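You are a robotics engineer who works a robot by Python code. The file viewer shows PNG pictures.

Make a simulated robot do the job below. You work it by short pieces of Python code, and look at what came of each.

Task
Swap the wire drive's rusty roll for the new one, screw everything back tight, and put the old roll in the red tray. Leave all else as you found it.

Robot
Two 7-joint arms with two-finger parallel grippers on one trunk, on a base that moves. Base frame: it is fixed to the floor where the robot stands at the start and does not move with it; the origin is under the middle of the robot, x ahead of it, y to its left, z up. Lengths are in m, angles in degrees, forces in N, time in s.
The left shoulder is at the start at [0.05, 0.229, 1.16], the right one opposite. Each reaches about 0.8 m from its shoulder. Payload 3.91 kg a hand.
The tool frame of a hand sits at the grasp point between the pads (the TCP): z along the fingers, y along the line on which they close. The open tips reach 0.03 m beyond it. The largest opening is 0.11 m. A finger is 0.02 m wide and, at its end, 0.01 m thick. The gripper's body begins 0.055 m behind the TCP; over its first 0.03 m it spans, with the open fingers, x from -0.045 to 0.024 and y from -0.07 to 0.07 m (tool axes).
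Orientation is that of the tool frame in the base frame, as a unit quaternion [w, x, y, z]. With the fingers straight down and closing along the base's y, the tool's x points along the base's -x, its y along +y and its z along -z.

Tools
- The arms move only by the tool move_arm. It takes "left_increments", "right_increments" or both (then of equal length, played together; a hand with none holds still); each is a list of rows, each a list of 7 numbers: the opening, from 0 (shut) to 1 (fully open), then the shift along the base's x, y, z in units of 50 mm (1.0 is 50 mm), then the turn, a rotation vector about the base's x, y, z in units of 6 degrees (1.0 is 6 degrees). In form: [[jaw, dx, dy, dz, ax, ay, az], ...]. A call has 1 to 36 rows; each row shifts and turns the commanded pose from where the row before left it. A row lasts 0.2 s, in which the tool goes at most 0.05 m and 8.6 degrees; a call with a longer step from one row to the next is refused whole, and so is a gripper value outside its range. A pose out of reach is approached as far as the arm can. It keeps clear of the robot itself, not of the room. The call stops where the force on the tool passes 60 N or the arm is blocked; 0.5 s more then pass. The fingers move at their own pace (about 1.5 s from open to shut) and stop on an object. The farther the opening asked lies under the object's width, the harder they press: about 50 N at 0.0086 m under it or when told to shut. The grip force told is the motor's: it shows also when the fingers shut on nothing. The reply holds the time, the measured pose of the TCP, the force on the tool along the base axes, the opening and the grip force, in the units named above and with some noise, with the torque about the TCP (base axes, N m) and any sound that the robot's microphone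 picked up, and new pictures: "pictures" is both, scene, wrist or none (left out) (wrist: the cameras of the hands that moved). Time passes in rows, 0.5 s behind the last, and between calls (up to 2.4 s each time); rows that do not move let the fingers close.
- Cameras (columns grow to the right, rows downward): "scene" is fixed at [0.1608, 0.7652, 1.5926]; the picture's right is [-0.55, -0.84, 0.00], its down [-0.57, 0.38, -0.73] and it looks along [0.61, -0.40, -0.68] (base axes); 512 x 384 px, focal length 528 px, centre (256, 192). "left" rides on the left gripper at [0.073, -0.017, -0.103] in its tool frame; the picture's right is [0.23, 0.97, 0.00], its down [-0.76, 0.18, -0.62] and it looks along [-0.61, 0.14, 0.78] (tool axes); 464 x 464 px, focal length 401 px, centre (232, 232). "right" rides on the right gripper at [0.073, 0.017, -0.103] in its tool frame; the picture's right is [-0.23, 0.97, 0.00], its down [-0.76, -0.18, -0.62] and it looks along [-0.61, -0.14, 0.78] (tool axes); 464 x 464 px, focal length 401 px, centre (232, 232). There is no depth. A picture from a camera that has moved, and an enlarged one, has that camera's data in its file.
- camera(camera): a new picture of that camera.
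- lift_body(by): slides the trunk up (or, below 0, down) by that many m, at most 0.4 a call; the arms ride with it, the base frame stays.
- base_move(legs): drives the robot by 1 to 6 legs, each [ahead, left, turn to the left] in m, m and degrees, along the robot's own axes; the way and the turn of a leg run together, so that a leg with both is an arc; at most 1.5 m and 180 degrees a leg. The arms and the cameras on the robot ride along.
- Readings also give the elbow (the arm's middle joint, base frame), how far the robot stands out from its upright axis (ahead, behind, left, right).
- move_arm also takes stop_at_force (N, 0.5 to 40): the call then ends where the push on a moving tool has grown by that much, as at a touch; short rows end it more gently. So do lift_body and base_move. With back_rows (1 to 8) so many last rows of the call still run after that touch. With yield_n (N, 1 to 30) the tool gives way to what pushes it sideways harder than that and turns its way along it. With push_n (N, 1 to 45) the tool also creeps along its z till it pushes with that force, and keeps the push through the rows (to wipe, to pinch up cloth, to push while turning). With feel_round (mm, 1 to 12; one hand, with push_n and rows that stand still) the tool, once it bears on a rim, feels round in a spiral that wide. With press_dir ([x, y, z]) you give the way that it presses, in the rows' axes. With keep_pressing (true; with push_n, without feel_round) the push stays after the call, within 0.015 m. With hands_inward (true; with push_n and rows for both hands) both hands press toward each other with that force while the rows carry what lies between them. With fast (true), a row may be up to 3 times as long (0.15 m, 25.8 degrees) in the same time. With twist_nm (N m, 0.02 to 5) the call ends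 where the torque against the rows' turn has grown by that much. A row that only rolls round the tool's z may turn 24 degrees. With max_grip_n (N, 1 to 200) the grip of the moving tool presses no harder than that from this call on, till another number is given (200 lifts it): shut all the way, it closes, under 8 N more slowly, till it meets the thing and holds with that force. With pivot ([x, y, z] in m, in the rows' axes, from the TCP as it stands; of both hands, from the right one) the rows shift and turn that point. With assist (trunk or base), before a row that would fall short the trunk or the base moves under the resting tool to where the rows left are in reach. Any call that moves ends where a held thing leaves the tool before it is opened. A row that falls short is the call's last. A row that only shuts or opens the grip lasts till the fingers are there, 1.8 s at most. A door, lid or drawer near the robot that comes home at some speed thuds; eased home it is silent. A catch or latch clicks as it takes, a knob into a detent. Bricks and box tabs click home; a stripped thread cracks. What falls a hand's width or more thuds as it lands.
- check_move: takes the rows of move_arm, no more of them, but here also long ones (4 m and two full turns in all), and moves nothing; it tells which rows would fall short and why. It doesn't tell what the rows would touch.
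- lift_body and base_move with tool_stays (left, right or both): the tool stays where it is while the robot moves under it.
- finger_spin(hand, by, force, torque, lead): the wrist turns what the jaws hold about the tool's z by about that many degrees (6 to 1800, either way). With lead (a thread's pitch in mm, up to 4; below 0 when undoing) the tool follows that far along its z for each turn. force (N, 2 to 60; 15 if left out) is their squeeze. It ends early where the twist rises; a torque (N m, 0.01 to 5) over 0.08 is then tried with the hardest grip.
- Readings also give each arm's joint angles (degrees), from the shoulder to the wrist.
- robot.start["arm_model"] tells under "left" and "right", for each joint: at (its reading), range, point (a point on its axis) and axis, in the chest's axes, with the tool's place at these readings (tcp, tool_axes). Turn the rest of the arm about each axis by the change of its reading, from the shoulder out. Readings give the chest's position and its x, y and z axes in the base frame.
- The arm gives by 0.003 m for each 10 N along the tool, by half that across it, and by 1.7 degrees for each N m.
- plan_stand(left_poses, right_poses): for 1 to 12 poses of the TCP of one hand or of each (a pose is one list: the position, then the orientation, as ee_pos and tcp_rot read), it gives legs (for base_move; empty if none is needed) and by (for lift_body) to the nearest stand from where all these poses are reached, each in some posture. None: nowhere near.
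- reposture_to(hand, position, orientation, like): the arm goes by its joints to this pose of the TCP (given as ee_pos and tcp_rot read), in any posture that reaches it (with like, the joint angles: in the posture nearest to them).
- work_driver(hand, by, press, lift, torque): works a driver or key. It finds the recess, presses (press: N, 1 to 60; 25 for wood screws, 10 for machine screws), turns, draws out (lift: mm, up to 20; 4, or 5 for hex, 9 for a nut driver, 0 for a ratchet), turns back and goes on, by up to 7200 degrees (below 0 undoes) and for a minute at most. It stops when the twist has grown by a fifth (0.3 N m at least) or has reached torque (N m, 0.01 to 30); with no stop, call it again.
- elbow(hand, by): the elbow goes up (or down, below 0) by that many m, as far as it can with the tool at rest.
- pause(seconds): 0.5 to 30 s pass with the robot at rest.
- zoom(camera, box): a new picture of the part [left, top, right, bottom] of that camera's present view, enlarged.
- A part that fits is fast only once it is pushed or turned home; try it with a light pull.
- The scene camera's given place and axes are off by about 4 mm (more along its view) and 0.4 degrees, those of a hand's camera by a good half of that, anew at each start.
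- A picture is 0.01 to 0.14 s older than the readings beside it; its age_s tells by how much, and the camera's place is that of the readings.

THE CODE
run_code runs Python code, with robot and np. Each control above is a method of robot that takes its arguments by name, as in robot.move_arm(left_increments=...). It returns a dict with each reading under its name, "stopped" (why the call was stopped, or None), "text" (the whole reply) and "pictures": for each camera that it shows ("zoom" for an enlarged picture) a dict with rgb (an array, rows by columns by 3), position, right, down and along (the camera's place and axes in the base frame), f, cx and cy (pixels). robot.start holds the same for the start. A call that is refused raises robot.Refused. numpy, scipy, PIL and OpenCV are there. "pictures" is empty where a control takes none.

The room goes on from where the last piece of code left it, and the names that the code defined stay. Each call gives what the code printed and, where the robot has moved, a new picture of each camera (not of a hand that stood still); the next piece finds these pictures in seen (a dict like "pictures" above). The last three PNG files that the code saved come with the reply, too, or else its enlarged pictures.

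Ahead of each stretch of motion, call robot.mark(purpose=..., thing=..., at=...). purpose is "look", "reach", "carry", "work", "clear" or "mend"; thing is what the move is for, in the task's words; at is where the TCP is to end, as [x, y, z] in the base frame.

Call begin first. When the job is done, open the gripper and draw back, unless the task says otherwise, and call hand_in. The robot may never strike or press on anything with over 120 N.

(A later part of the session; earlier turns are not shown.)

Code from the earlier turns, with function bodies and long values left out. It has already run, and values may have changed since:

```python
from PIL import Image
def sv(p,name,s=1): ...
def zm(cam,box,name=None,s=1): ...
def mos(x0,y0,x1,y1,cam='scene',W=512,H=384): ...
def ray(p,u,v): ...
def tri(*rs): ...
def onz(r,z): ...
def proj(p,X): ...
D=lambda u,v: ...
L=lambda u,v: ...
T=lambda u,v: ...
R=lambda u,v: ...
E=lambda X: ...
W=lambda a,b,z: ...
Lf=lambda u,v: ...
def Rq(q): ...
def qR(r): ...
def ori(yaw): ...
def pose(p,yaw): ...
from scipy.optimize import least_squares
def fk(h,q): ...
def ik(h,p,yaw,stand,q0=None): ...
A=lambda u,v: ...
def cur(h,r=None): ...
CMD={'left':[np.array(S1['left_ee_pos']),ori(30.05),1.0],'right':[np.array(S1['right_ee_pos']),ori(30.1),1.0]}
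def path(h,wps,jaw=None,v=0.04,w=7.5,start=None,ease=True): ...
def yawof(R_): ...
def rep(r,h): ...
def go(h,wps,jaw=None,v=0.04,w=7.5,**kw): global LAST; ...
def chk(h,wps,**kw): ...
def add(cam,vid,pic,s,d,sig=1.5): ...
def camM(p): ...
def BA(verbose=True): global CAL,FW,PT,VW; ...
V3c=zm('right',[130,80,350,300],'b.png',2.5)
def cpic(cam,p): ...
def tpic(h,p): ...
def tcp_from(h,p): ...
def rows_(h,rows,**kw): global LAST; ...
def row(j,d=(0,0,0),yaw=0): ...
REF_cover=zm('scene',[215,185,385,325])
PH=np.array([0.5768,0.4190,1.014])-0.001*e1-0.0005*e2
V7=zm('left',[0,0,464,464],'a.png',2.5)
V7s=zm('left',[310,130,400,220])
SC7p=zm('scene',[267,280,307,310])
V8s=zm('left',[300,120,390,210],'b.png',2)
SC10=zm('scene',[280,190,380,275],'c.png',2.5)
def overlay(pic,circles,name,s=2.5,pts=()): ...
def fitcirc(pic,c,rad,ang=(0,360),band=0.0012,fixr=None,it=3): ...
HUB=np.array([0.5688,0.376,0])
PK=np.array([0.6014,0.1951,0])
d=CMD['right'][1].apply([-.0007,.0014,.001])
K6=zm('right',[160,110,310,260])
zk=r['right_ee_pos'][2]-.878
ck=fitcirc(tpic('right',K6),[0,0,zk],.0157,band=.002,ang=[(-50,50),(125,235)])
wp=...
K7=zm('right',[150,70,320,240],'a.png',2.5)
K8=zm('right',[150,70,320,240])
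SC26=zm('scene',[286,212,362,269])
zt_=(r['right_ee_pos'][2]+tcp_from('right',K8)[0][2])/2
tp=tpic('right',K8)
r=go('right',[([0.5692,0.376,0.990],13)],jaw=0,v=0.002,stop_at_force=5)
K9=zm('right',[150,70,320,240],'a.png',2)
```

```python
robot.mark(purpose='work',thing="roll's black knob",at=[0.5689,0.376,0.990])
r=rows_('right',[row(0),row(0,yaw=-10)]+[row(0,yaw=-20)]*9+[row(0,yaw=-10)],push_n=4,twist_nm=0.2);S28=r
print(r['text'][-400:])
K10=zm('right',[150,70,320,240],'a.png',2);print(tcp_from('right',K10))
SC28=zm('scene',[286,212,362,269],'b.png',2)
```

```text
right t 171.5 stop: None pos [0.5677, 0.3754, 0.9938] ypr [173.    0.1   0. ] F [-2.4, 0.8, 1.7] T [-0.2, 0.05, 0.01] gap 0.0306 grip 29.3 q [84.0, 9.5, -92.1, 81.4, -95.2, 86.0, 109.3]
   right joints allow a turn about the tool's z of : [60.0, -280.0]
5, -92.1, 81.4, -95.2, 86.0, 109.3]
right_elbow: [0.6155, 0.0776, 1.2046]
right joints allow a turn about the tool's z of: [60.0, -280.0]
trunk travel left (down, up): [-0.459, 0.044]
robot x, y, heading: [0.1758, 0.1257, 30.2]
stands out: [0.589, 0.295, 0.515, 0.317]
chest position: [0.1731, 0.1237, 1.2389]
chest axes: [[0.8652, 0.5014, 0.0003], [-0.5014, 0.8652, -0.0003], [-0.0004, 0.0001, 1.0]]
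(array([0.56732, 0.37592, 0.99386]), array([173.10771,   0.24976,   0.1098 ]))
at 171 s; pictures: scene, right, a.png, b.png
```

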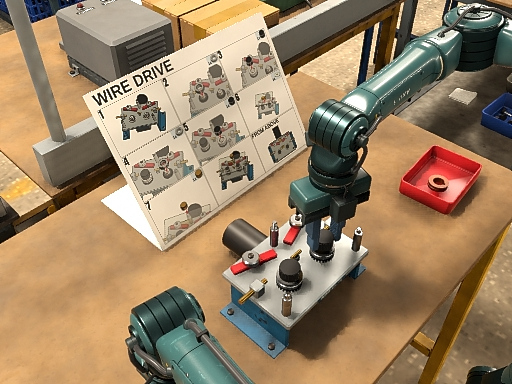

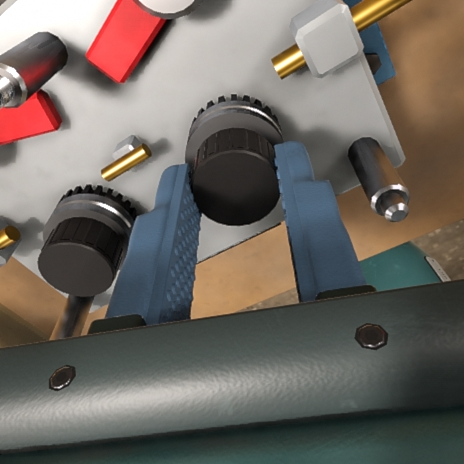

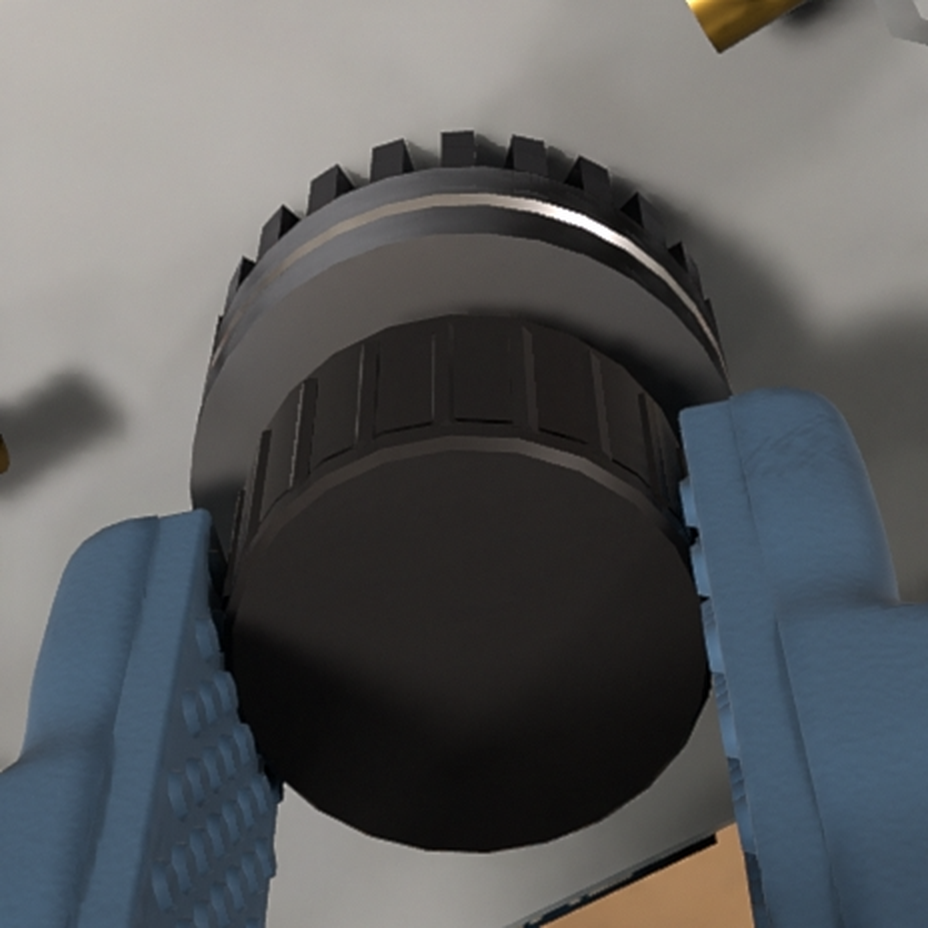

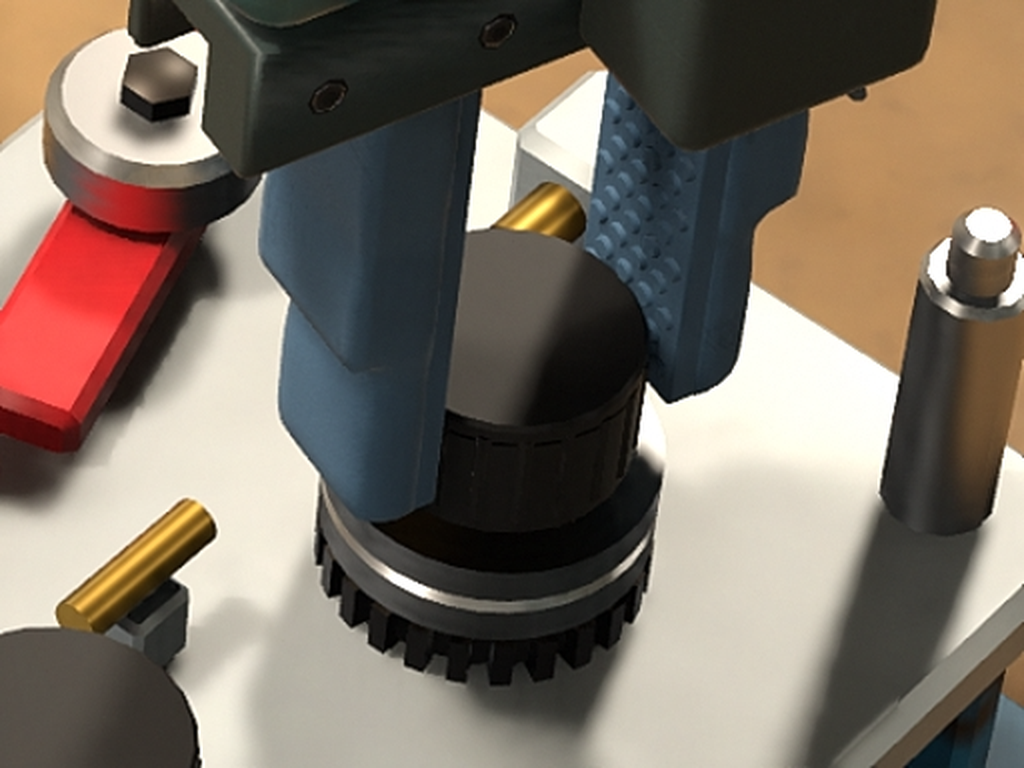

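```python
r=robot.finger_spin(hand='right',by=1440,force=20,torque=0.35,lead=1.25);LAST=r;S29=r
rep(r,'right');print(r['text'][-300:])
K11=zm('right',[160,110,310,260],'a.png',2);print(tcp_from('right',K11))
SC29=zm('scene',[280,200,380,275],'b.png',2)
```

```text
right t 218.0 stop: the twist at the wrist rose to the torque asked for pos [0.5693, 0.3761, 0.9906] ypr [-119.7   -0.1    0.2] F [-0.2, 0.3, -0.7] T [-0.02, 0.02, 0.02] gap 0.0474 grip 0.1 q [82.7, 9.5, -91.0, 81.6, -97.1, 86.6, 42.1]
   left_mean force : [-0.13, 0.09, -1.63]
   right_mean force : [0.0, 0.06, -0.12]
   fingers rolled : 891.0
   strokes : 8
, heading: [0.1758, 0.1257, 30.2]
stands out: [0.589, 0.295, 0.515, 0.317]
chest position: [0.1736, 0.1237, 1.2389]
chest axes: [[0.8653, 0.5013, -0.0001], [-0.5013, 0.8653, -0.0001], [0.0001, 0.0001, 1.0]]
fingers rolled: 891.0
strokes: 8
stopped: the twist at the wrist rose to the torque asked for
(array([0.56851, 0.37444, 0.99092]), array([-119.65119,   -0.19086,    0.32144]))
at 218 s; pictures: scene, right, a.png, b.png
```

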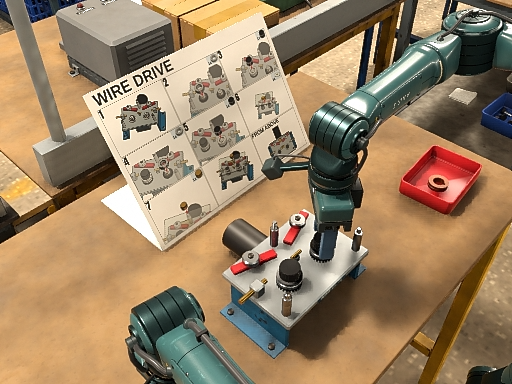

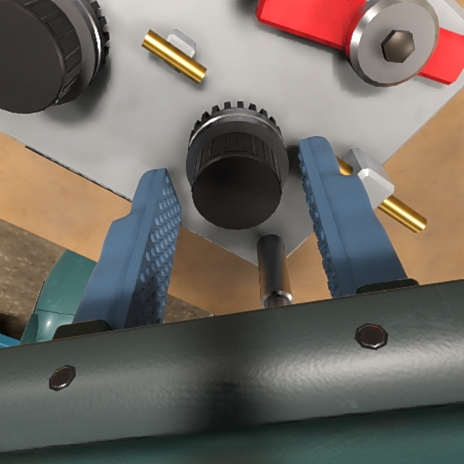

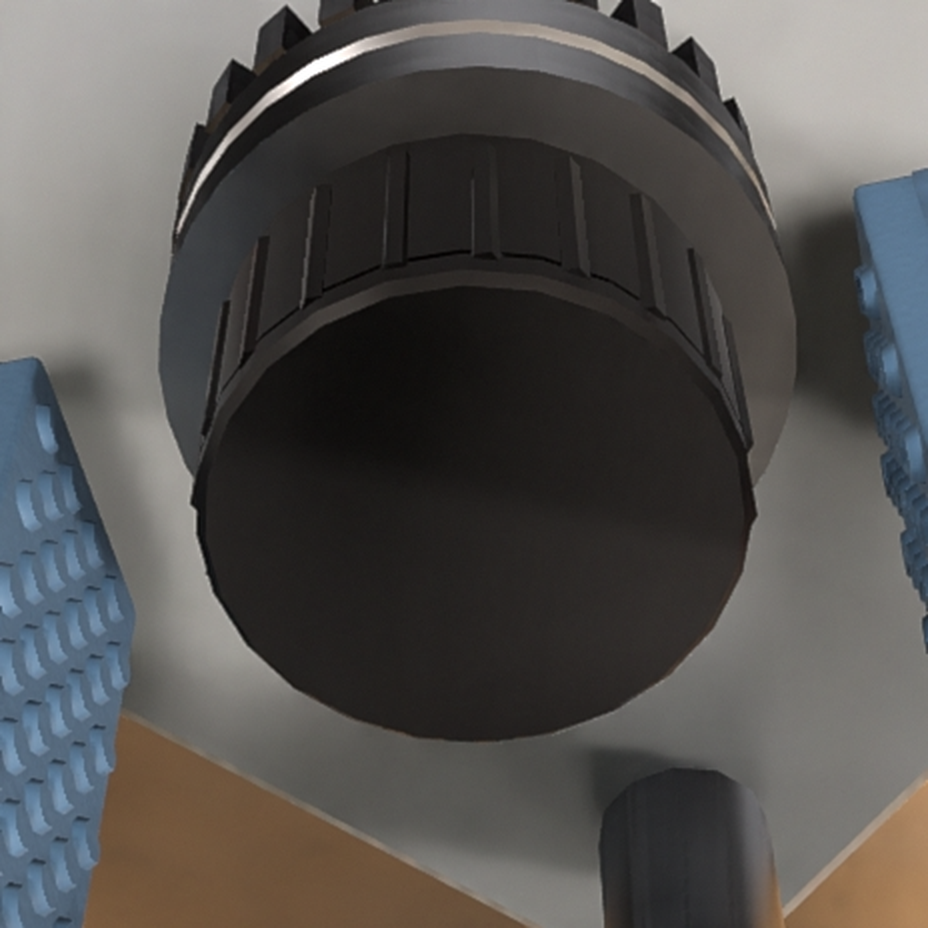

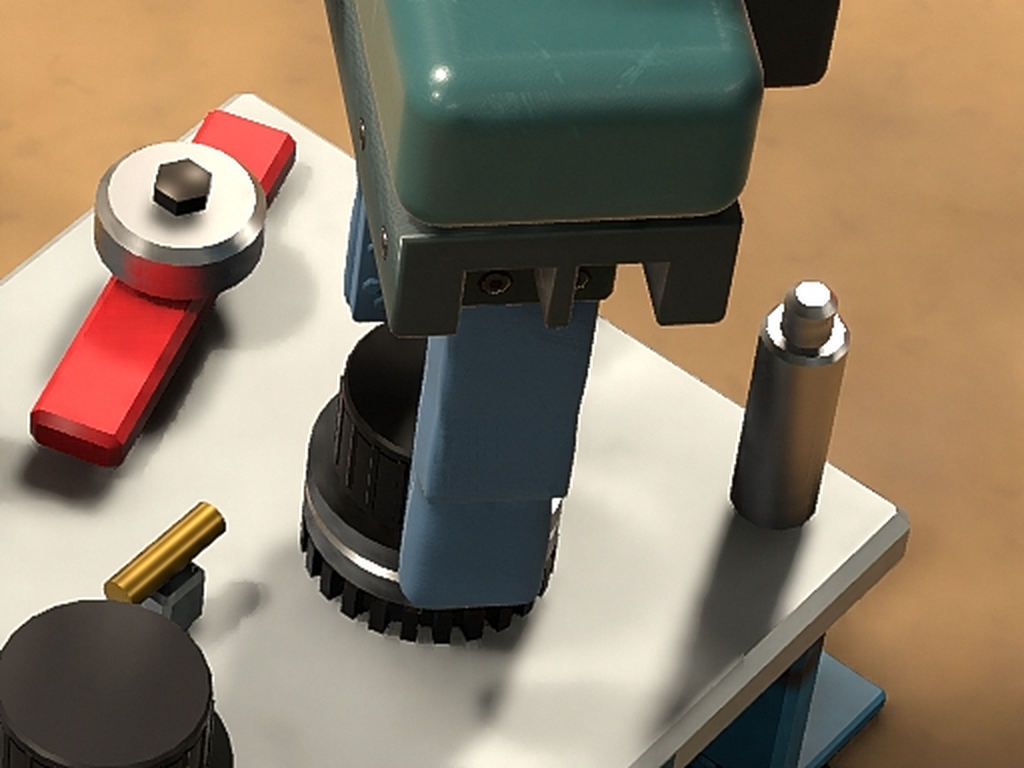

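```python
CMD['right']=[*cur('right',r),0.43]
PBk=np.array([0.6969,0.2207,0])
robot.mark(purpose='clear',thing="roll's black knob",at=[0.569,0.376,1.03])
p0=CMD['right'][0]
wp=[(p0+[0,0,.03],None),(W(.645,.225,1.045),-108),(W(.72,.09,1.035),-10),(PBk+[0,0,.995],10),(PBk+[0,0,.925],13)]
rows,end=path('right',wp,v=0.03,w=8);c=robot.check_move(right_increments=rows)['text'];print(len(rows),c)
robot.mark(purpose='reach',thing="wire drive's brass cover knob",at=[0.6969,0.2207,0.892])
r=go('right',wp,jaw=0.43,v=0.03,w=8);S30=r
B4=zm('right',[160,70,310,220]);print(tcp_from('right',B4))
tp=tpic('right',B4);zz=r['right_ee_pos'][2]-.874
c,rad,e=fitcirc(tp,[0,0,zz],.0125,band=.003);print(c,rad,e)
overlay(tp,[(c,rad,(0,255,0))],'a.png',2)
SC30=zm('scene',[280,190,380,275],'b.png',2.5)
for nm,p in [('before',SC10),('now',SC30)]:
    c_,rad,e=fitcirc(cpic('scene',p),[.5689,.376,.972],.0152,band=.0008);print(nm,E(c_),rad,e)
V30=zm('left',[300,120,390,210])
Image.fromarray(np.hstack([V8s['rgb'],V30['rgb']]).astype('uint8')).save('c.png')
```

```text
21 every row is in reach
right t 222.6 stop: None pos [0.6974, 0.2189, 0.922] ypr [13.   0.3 -0.2] F [0.1, -0.7, 0.7] T [0.01, 0.0, 0.0] gap 0.0474 grip 0.1 q [76.5, 36.6, -93.2, 86.8, -100.1, 78.5, -111.4]
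   right joints allow a turn about the tool's z of : [290.0, -60.0]
(array([0.69578, 0.21957, 0.92309]), array([13.06072,  0.31873, -0.2451 ]))
[-0.00064  0.00144  0.048  ] 0.012382607592668033 3.6051269372349565e-05
before [0.63816 0.24057 0.972  ] 0.015432086117226915 9.543296192942013e-05
now [0.63817 0.2405  0.972  ] 0.015495274248301875 0.0001290215234487158
at 223 s; pictures: scene, right, a.png, b.png, c.png
```

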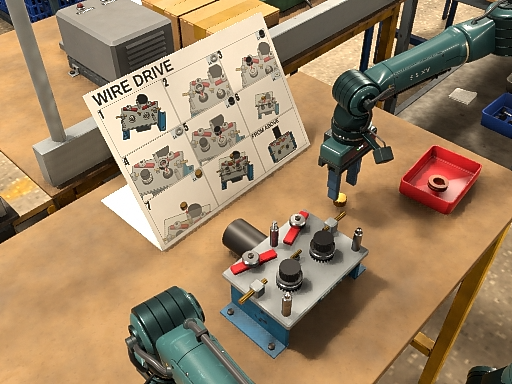

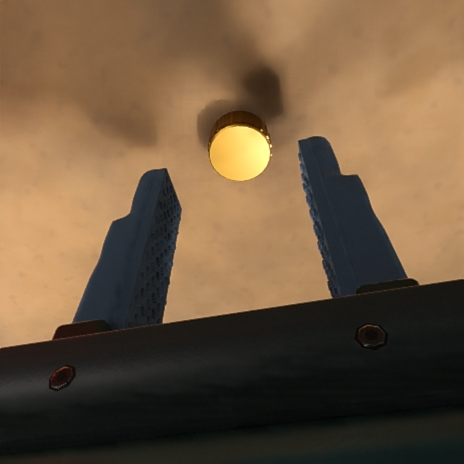

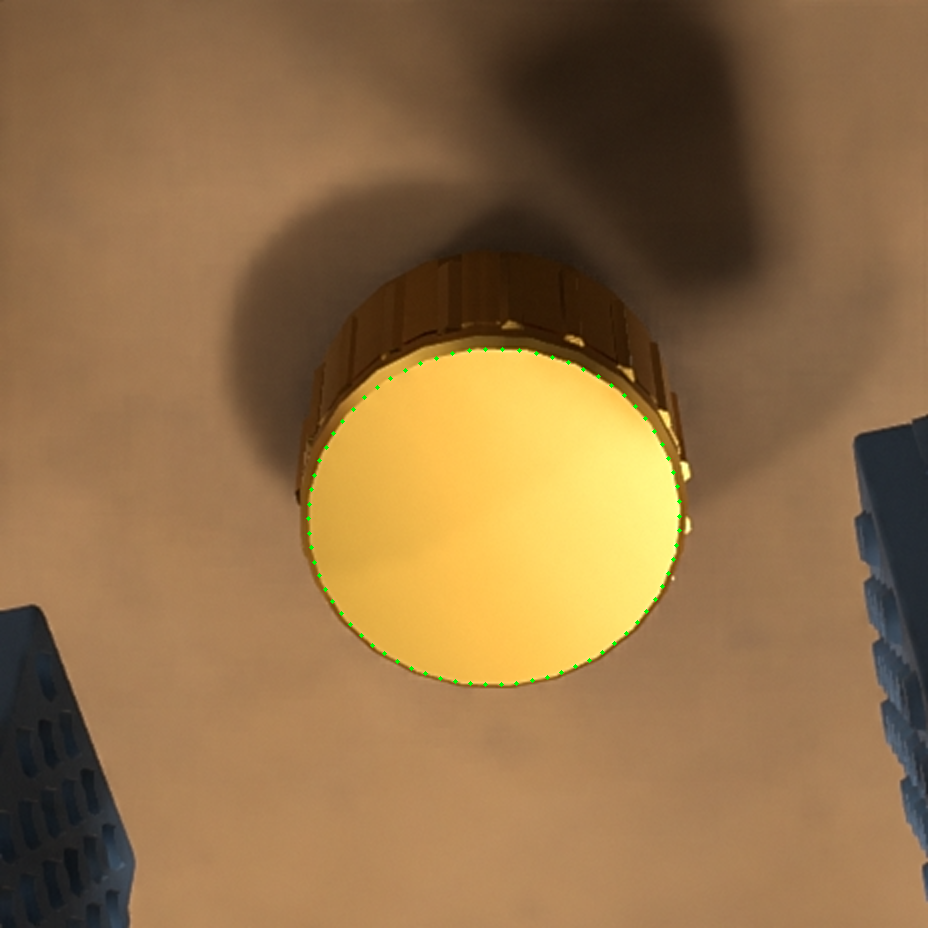

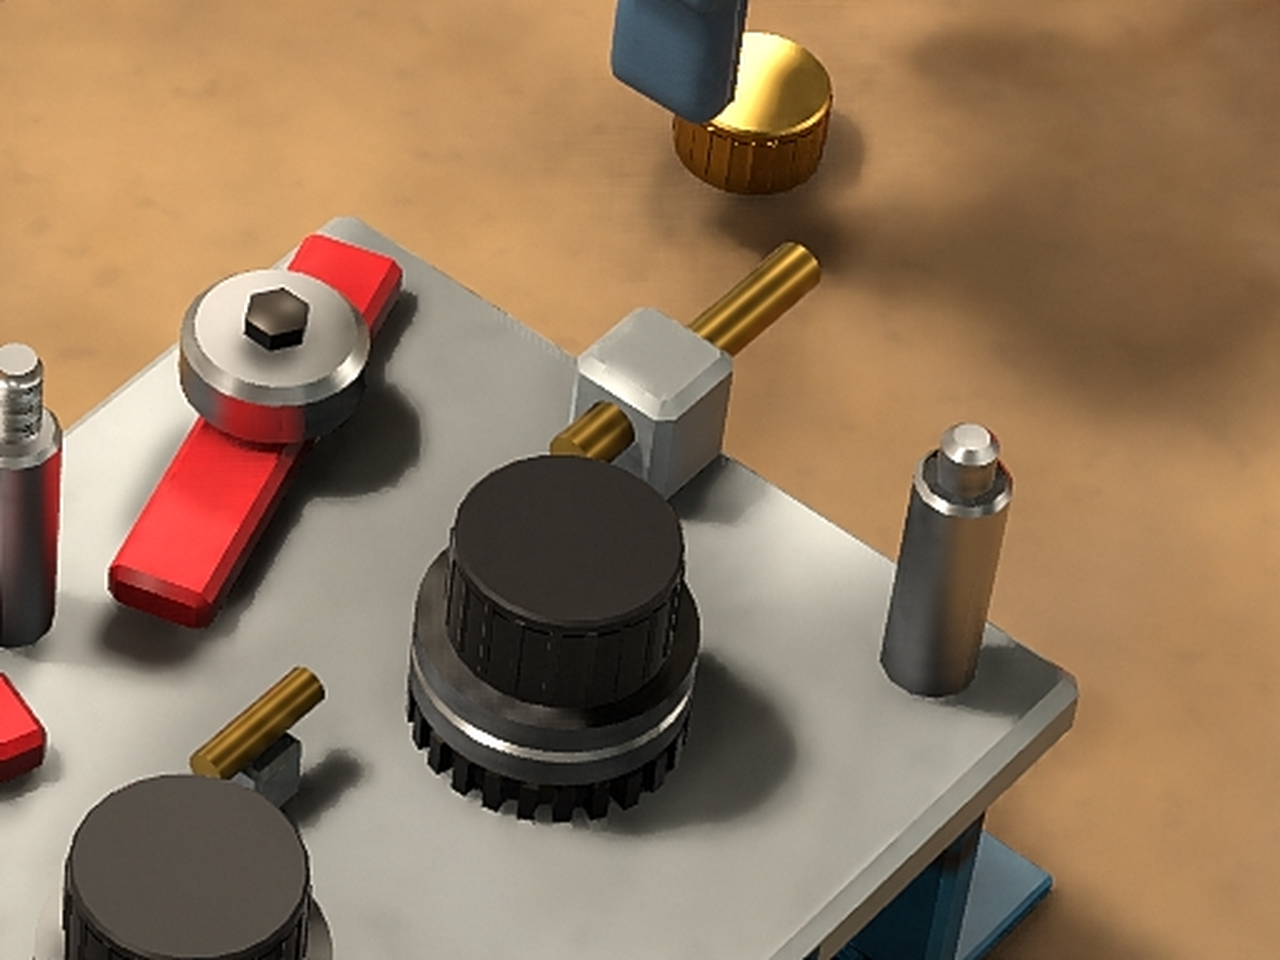

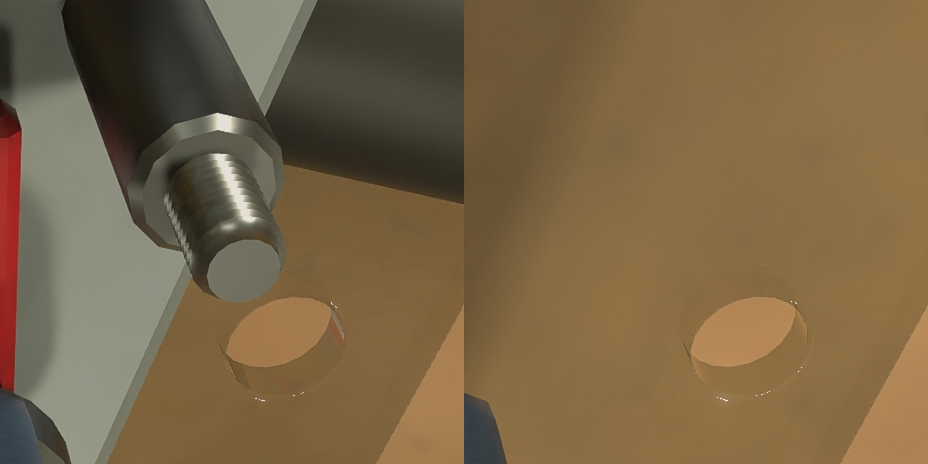

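```python
robot.mark(purpose='carry',thing="wire drive's cover",at=list(PH))
PC=np.array([0.5752,0.4186,0])
wp=[(W(.60,.56,1.0),None),(W(.605,.535,1.045),None),(W(.65,.31,1.052),None),(PC+[0,0,1.045],None),(PC+[0,0,1.035],None)]
rows,end=path('left',wp,v=0.03);print(robot.check_move(left_increments=rows)['text'])
r=go('left',wp,jaw=0,v=0.03);S31=r
V31=zm('left',[0,0,464,464],'a.png',2.5);print(tcp_from('left',V31))
V31s=zm('left',[300,120,390,210],'b.png',2);SC31=zm('scene',[215,205,335,325],'c.png',2)
```

```text
every row is in reach
left t 225.9 stop: None pos [0.5759, 0.4192, 1.033] ypr [-77.1   0.    0.2] F [0.0, 0.2, -1.5] T [0.0, -0.02, 0.01] gap 0.013 grip 49.7 q [88.5, 19.7, -90.9, 84.1, 88.7, -88.6, -42.7]
   left joints allow a turn about the tool's z of : [130.0, -210.0]
(array([0.57501, 0.42068, 1.03306]), array([-77.02518,   0.01475,   0.28026]))
at 226 s; pictures: scene, left, a.png, b.png, c.png
```

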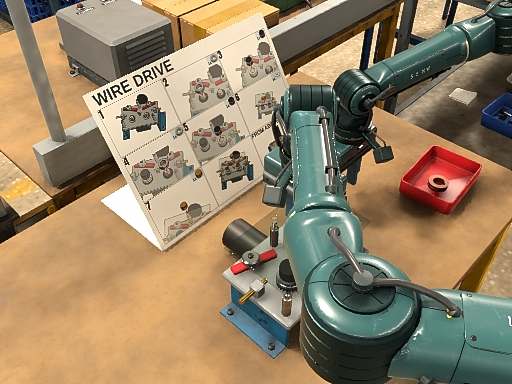

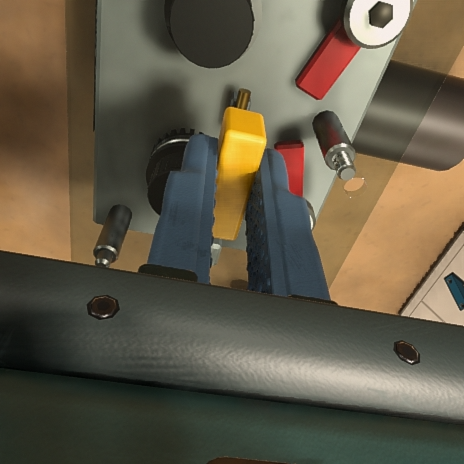

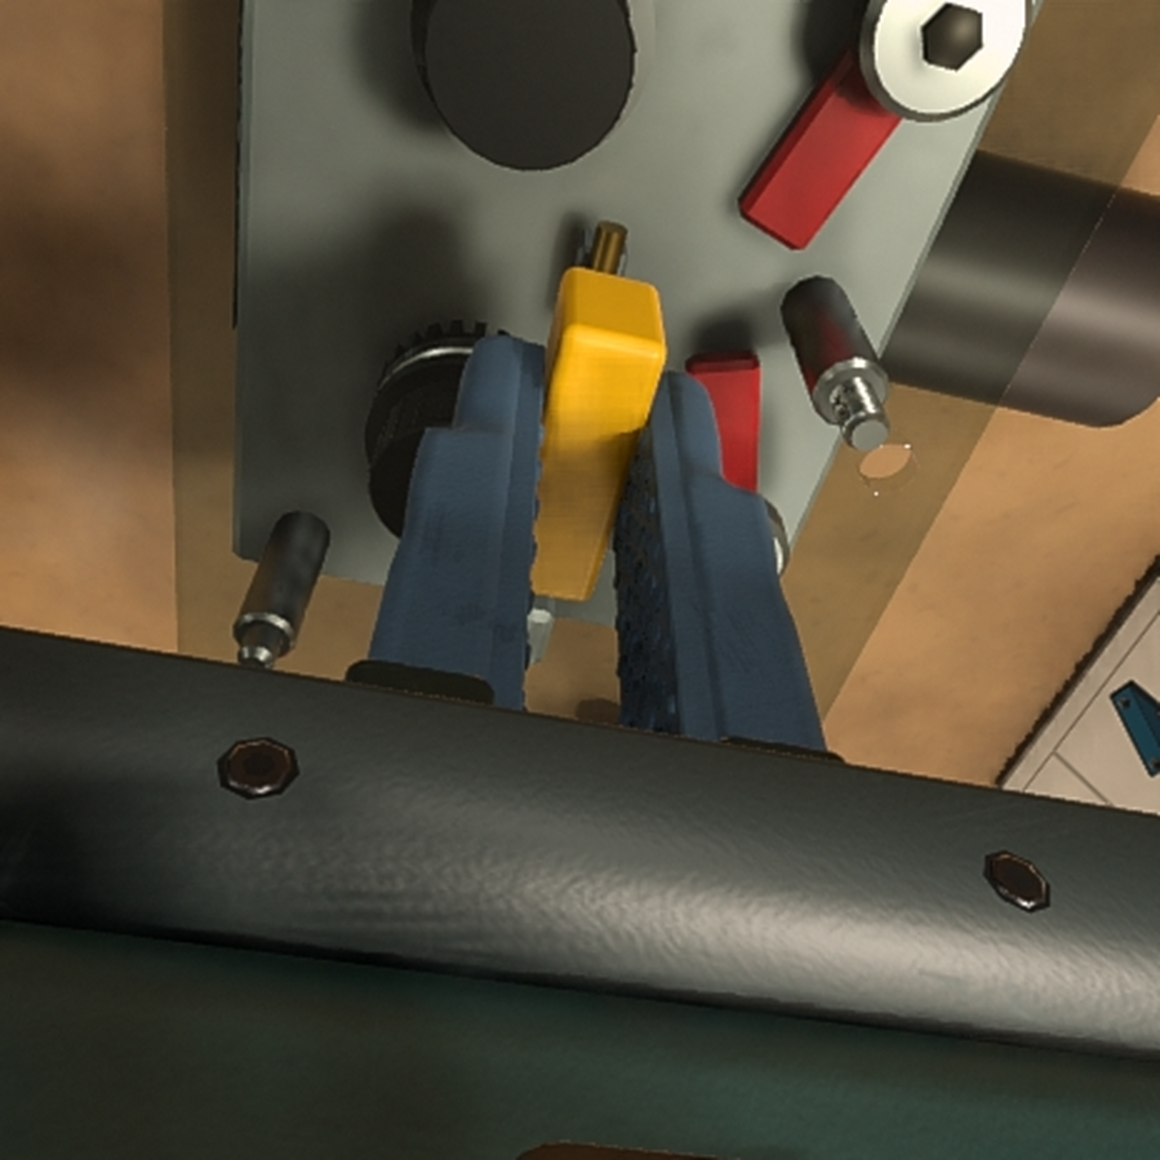

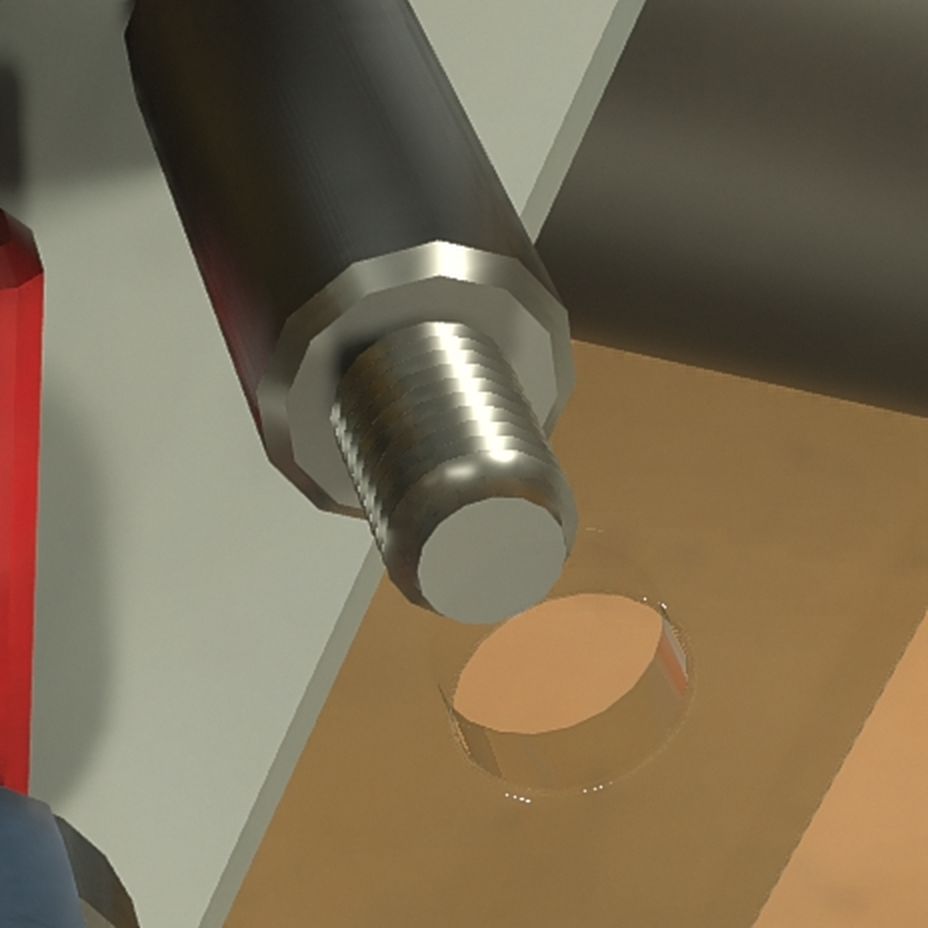

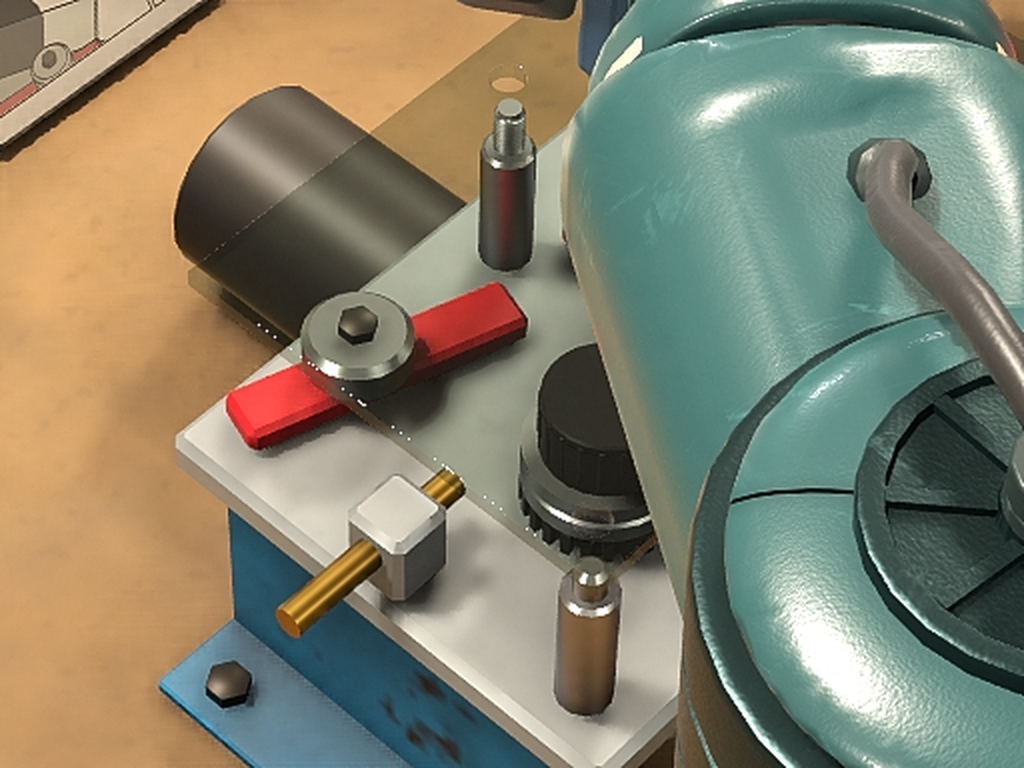

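```python
def pnp(h,obs):
    def f(x):
        Rr=ori(x[3]);res=[]
        for pic,s,n,u,v in obs:
            res+=list((proj(tpic(h,pic),Rr.inv().apply(PT[n]-x[:3]))-[u/s,v/s])*401/pic['f'])
        return res
    s=least_squares(f,[.575,.419,1.03,-77],x_scale=[.001,.001,.001,1]);return s.x,np.round(s.fun,2)
a=pnp('left',[(V7,2.5,'stud',903,499),(V7,2.5,'boltL',998,68),(V7,2.5,'blackL',532,92)])
b=pnp('left',[(V31,2.5,'stud',869,435),(V31,2.5,'boltL',954,39),(V31,2.5,'blackL',530,58)])
b2=pnp('left',[(V31,2.5,'stud',869,435),(V31,2.5,'boltL',954,39),(V31,2.5,'blackL',530,58),(V31,2.5,'pinR',254,663)])
print(a,b,b2,sep='\n')
tp=tpic('left',V31s)
print('stud',fitcirc(tp,onz(ray(tp,493/2,561/2),b2[0][2]-.9888),.003,band=.0005))
print('hole top',onz(ray(tp,567/2,697/2),a[0][2]-.9805),'hole bottom',onz(ray(tp,548/2,634/2),a[0][2]-.9765))
```

```text
(array([  0.57537,   0.42005,   1.01476, -77.37397]), array([-0.66, -0.04,  0.5 , -0.4 ,  0.11,  0.41]))
(array([  0.57653,   0.42023,   1.03376, -77.27822]), array([-0.56, -0.04,  0.44, -0.33,  0.08,  0.35]))
(array([  0.57678,   0.42014,   1.03315, -77.18505]), array([-0.67,  0.45,  0.65, -0.29, -0.31,  0.09,  0.42, -0.31]))
stud (array([-0.0012 ,  0.05084,  0.04435]), np.float64(0.0030135872855477953), np.float64(1.3540986590914688e-05))
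hole top [-0.00119  0.05162  0.03426] hole bottom [-0.00075  0.05162  0.03826]
at 226 s; pictures: none, as the robot has not moved
```

```python
r=go('left',[(PC+[-.0006,0,1.031],-77.4),(PC+[-.0006,0,1.011],-77.4)],jaw=0,v=0.002,stop_at_force=5);S32=r
V32=zm('left',[0,0,464,464],'a.png',2.5);print(tcp_from('left',V32))
V32s=zm('left',[310,130,400,220]);SC32p=zm('scene',[267,280,307,310])
Image.fromarray(np.hstack([V7s['rgb'],V32s['rgb']]).astype('uint8')).save('b.png')
Image.fromarray(np.hstack([SC7p['rgb'],SC32p['rgb']]).astype('uint8')).save('c.png')
```

```text
left t 229.0 stop: stopped in row 13 (left hand): the force on the tool changed by as much as was asked; the commanded pose now lies on the row's line, as far along as the tool got pos [0.5766, 0.4184, 1.0136] ypr [-77.2   0.1   0.1] F [-0.4, 1.1, -0.2] T [-0.05, 0.0, -0.06] gap 0.013 grip 49.5 q [86.7, 19.6, -91.6, 84.0, 87.1, -87.1, -42.8]
   left joints allow a turn about the tool's z of : [120.0, -210.0]
   stopped in row 13 (left hand) : the force on the tool changed by as much as was asked; the commanded pose now lies on the row's line, as far along as the tool got
(array([0.57536, 0.41877, 1.01479]), array([-77.19472,  -0.01447,   0.27189]))
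at 229 s; pictures: scene, left, a.png, b.png, c.png
```

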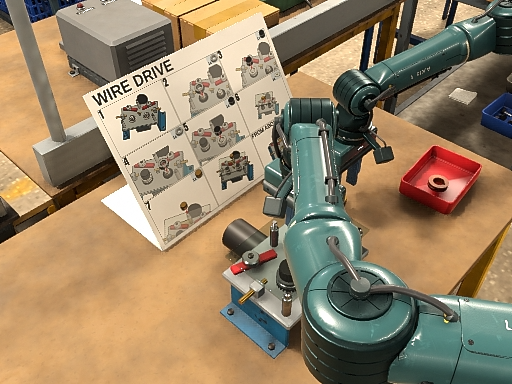

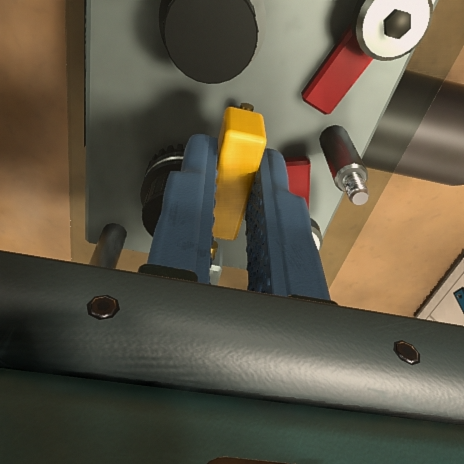

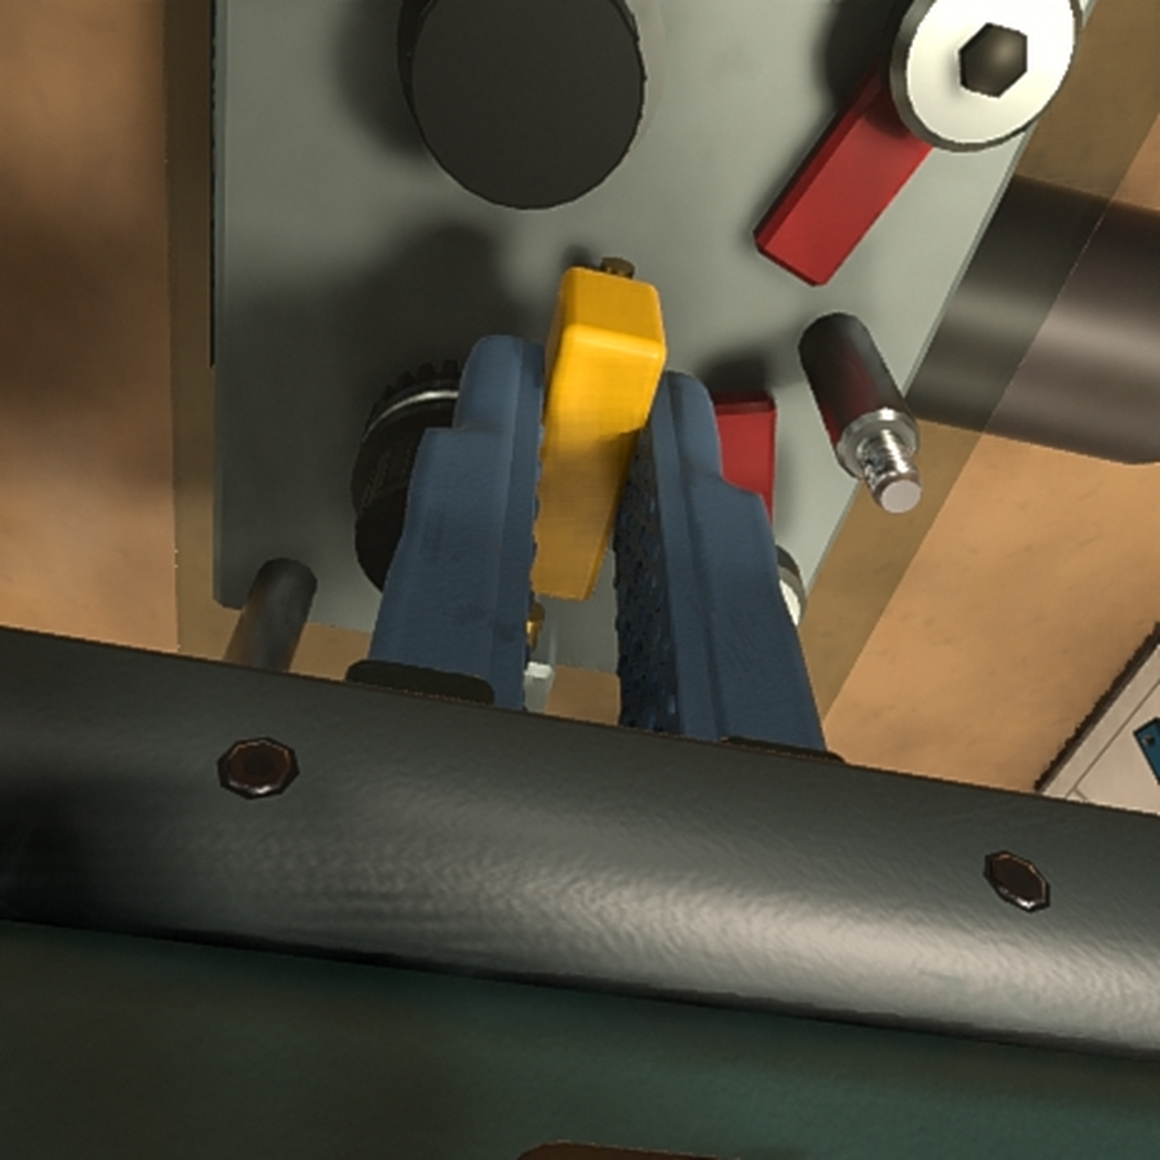

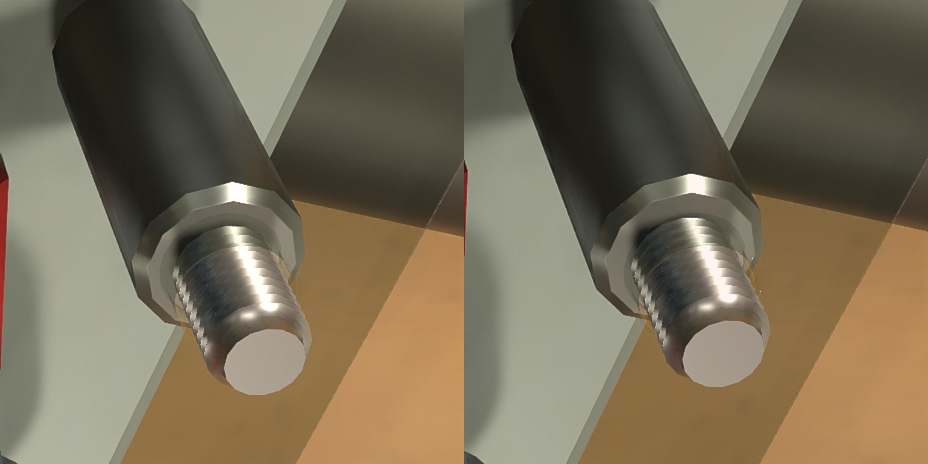

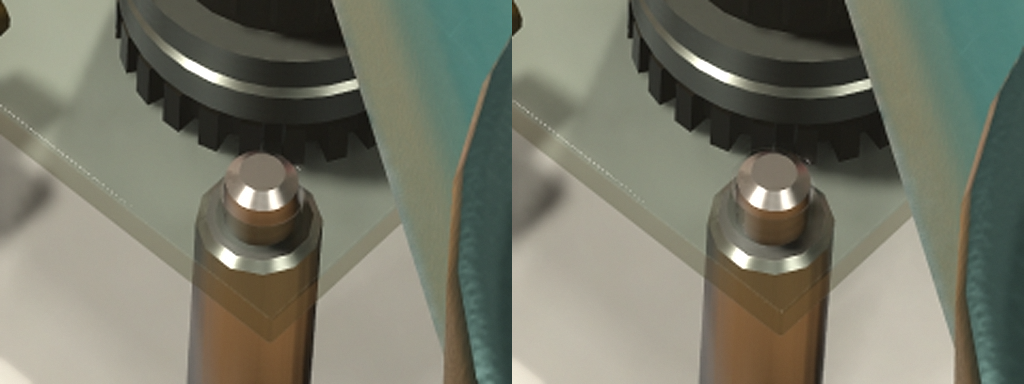

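```python
robot.mark(purpose='clear',thing="wire drive's cover",at=list(W(.58,.57,1.0)))
r=rows_('left',[row(0.33)])
r=go('left',[(CMD['left'][0]+[0,0,.04],None),(W(.648,.32,1.07),None),(W(.595,.52,1.05),None),(W(.58,.58,1.0),None)],jaw=0.5,v=0.035)
SC33=zm('scene',[215,185,385,325])
Image.fromarray(np.hstack([REF_cover['rgb'],SC33['rgb']]).astype('uint8')).resize((2048,768),Image.LANCZOS).save('b.png')
robot.mark(purpose='reach',thing="wire drive's brass cover knob",at=[0.697,0.2207,0.892])
r=go('right',[(PBk+[0,0,.893],13)],jaw=0.35,v=0.008)
B5=zm('right',[160,110,310,260]);print(tcp_from('right',B5))
tp=tpic('right',B5);zz=(r['right_ee_pos'][2]+tcp_from('right',B5)[0][2])/2-.874
c,rad,e=fitcirc(tp,[0,0,zz],.0124,band=.003);print(c,rad,e)
overlay(tp,[(c,rad,(0,255,0))],'a.png',2)
print('ref',fitcirc(tpic('right',V3c),[0.001,-.001,1.0127-.9944],.0124,band=.001))
```

```text
left t 229.6 stop: None pos [0.5766, 0.4184, 1.0136] ypr [-77.2   0.1   0.1] F [-0.2, -0.2, -0.2] T [-0.01, 0.02, 0.0] gap 0.0362 grip 0.0 q [86.7, 19.6, -91.6, 84.0, 87.1, -87.1, -42.8]
   left_mean force : [0.04, -0.07, 0.13]
   right_mean force : [-0.21, -0.09, -0.01]
   left joints allow a turn about the tool's z of : [120.0, -210.0]
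left t 232.5 stop: None pos [0.4379, 0.6994, 1.0011] ypr [-77.2   0.1   0.1] F [0.7, 0.3, 0.5] T [-0.01, 0.02, -0.01] gap 0.0553 grip 0.1 q [84.5, 56.2, -90.5, 82.0, 87.6, -84.5, -81.4]
   left joints allow a turn about the tool's z of : [90.0, -250.0]
right t 234.1 stop: None pos [0.6968, 0.2205, 0.8905] ypr [13.   0.3 -0.2] F [0.9, 0.4, -0.9] T [-0.01, 0.0, 0.0] gap 0.0387 grip 0.2 q [74.2, 35.0, -95.3, 83.6, -101.5, 74.6, -112.2]
   right joints allow a turn about the tool's z of : [290.0, -60.0]
(array([0.69709, 0.21913, 0.89023]), array([13.02343,  0.20419, -0.18321]))
[0.0001  0.00048 0.01637] 0.012408499326153588 6.563425836618193e-05
ref (array([ 0.00122, -0.00115,  0.0183 ]), np.float64(0.012566845439985774), np.float64(6.519006165903087e-05))
at 234 s; pictures: scene, right, left, a.png
```

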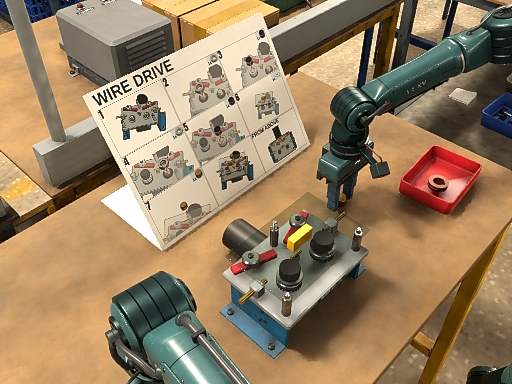

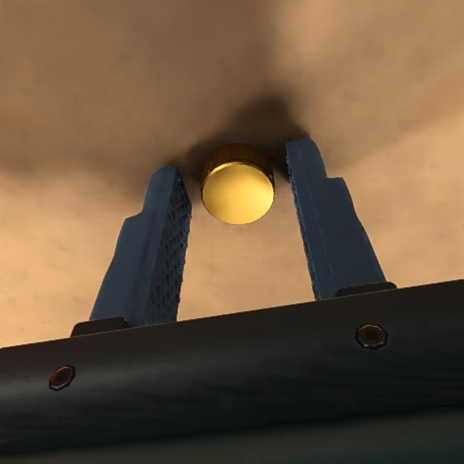

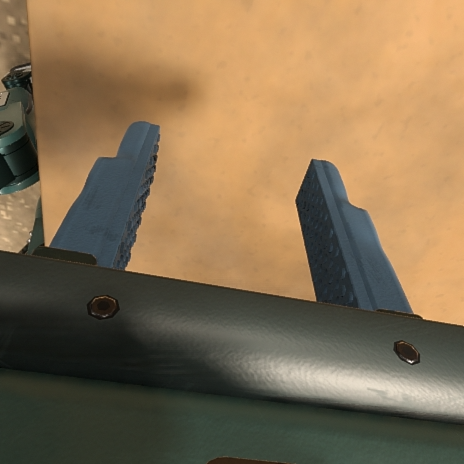

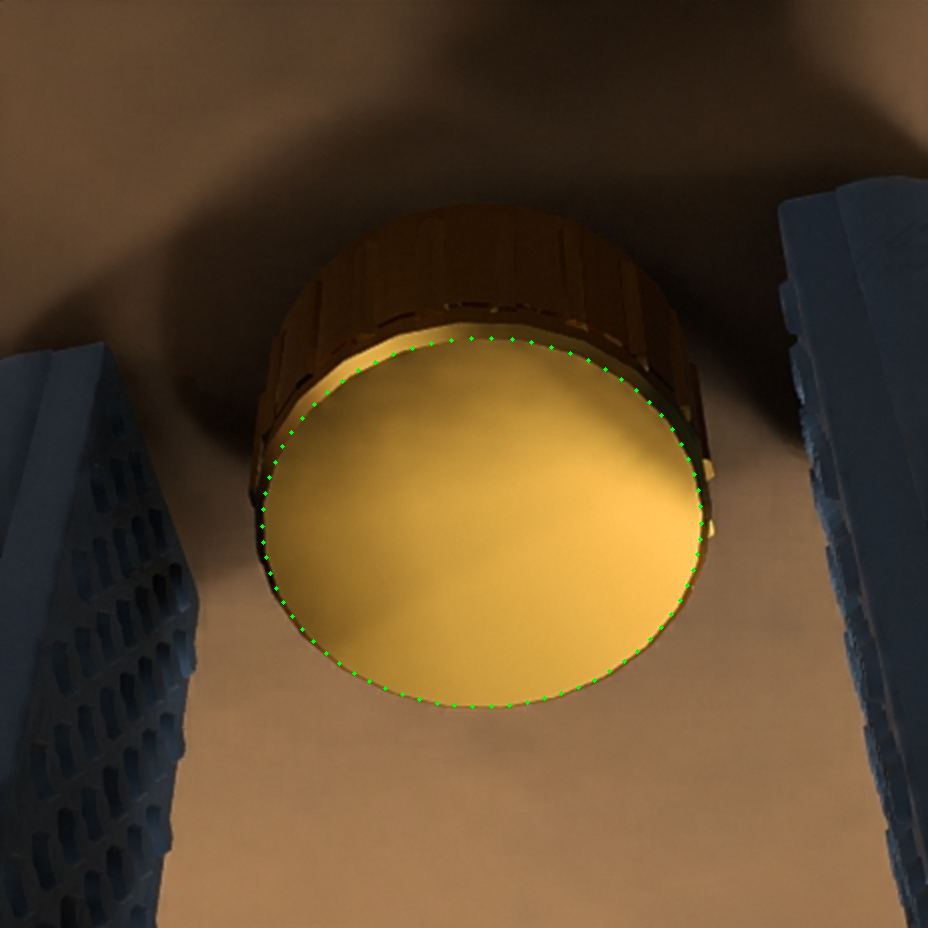

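```python
r=rows_('right',[row(0.32,(0,0.0003,.0015)),row(0.30),row(0)],max_grip_n=30);S34=r
B6=zm('right',[160,110,310,260]);print(tcp_from('right',B6))
zb=(r['right_ee_pos'][2]+tcp_from('right',B6)[0][2])/2-.8735
cb=fitcirc(tpic('right',B6),[0,0,zb],.0124,band=.002,ang=[(-55,55),(125,235)]);print(cb)
ST=np.array([0.6265,0.4301,0])
robot.mark(purpose='carry',thing="wire drive's brass cover knob",at=[0.6265,0.4301,1.017])
wp=[(PBk+[0,0,.97],13),(W(.726,.085,1.025),13),(W(.72,.13,1.055),13),(W(.709,.26,1.06),13),(ST+[0,0,1.048],13),(ST+[0,0,1.032],13)]
r=go('right',wp,jaw=0,v=0.03);S35=r
B7=zm('right',[150,70,320,240]);print(tcp_from('right',B7))
V35=zm('right',[0,0,464,464],'a.png',2.5)
SC35=zm('scene',[240,188,316,245])
zt_=(r['right_ee_pos'][2]+tcp_from('right',B7)[0][2])/2
overlay(cpic('scene',SC35),[(ST+[0,0,zt_-zb],.0125,(0,255,0)),(ST+[0,0,zt_-zb-.014],.013,(0,255,255))],'b.png')
Image.fromarray(np.hstack([REF_cover['rgb'],SC33['rgb']]).astype('uint8')).resize((2048,768),Image.LANCZOS).save('c.png')
```

```text
right t 235.1 stop: None pos [0.6976, 0.2189, 0.8922] ypr [13.   0.2 -0.1] F [0.5, 1.3, 0.7] T [0.01, 0.0, 0.0] gap 0.0247 grip 20.2 q [74.3, 35.3, -95.3, 84.2, -101.4, 74.8, -112.0]
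   left_mean force : [-0.08, 0.03, 0.27]
   right_mean force : [-0.24, -0.14, -0.24]
   right joints allow a turn about the tool's z of : [290.0, -60.0]
(array([0.69606, 0.21926, 0.89182]), array([13.00719,  0.21672, -0.15543]))
(array([-0.00081, -0.00013,  0.01851]), np.float64(0.012915502107111643), np.float64(4.364221830913031e-05))
right t 238.3 stop: None pos [0.6245, 0.4283, 1.0311] ypr [13.   0.2 -0.1] F [-0.2, -0.4, -1.1] T [-0.01, 0.03, 0.02] gap 0.0242 grip 28.4 q [87.3, -1.5, -89.0, 54.6, -92.6, 89.5, -106.9]
   right joints allow a turn about the tool's z of : [280.0, -60.0]
(array([0.62443, 0.42866, 1.02952]), array([12.97153,  0.29012, -0.13125]))
at 238 s; pictures: scene, right, a.png, b.png
```

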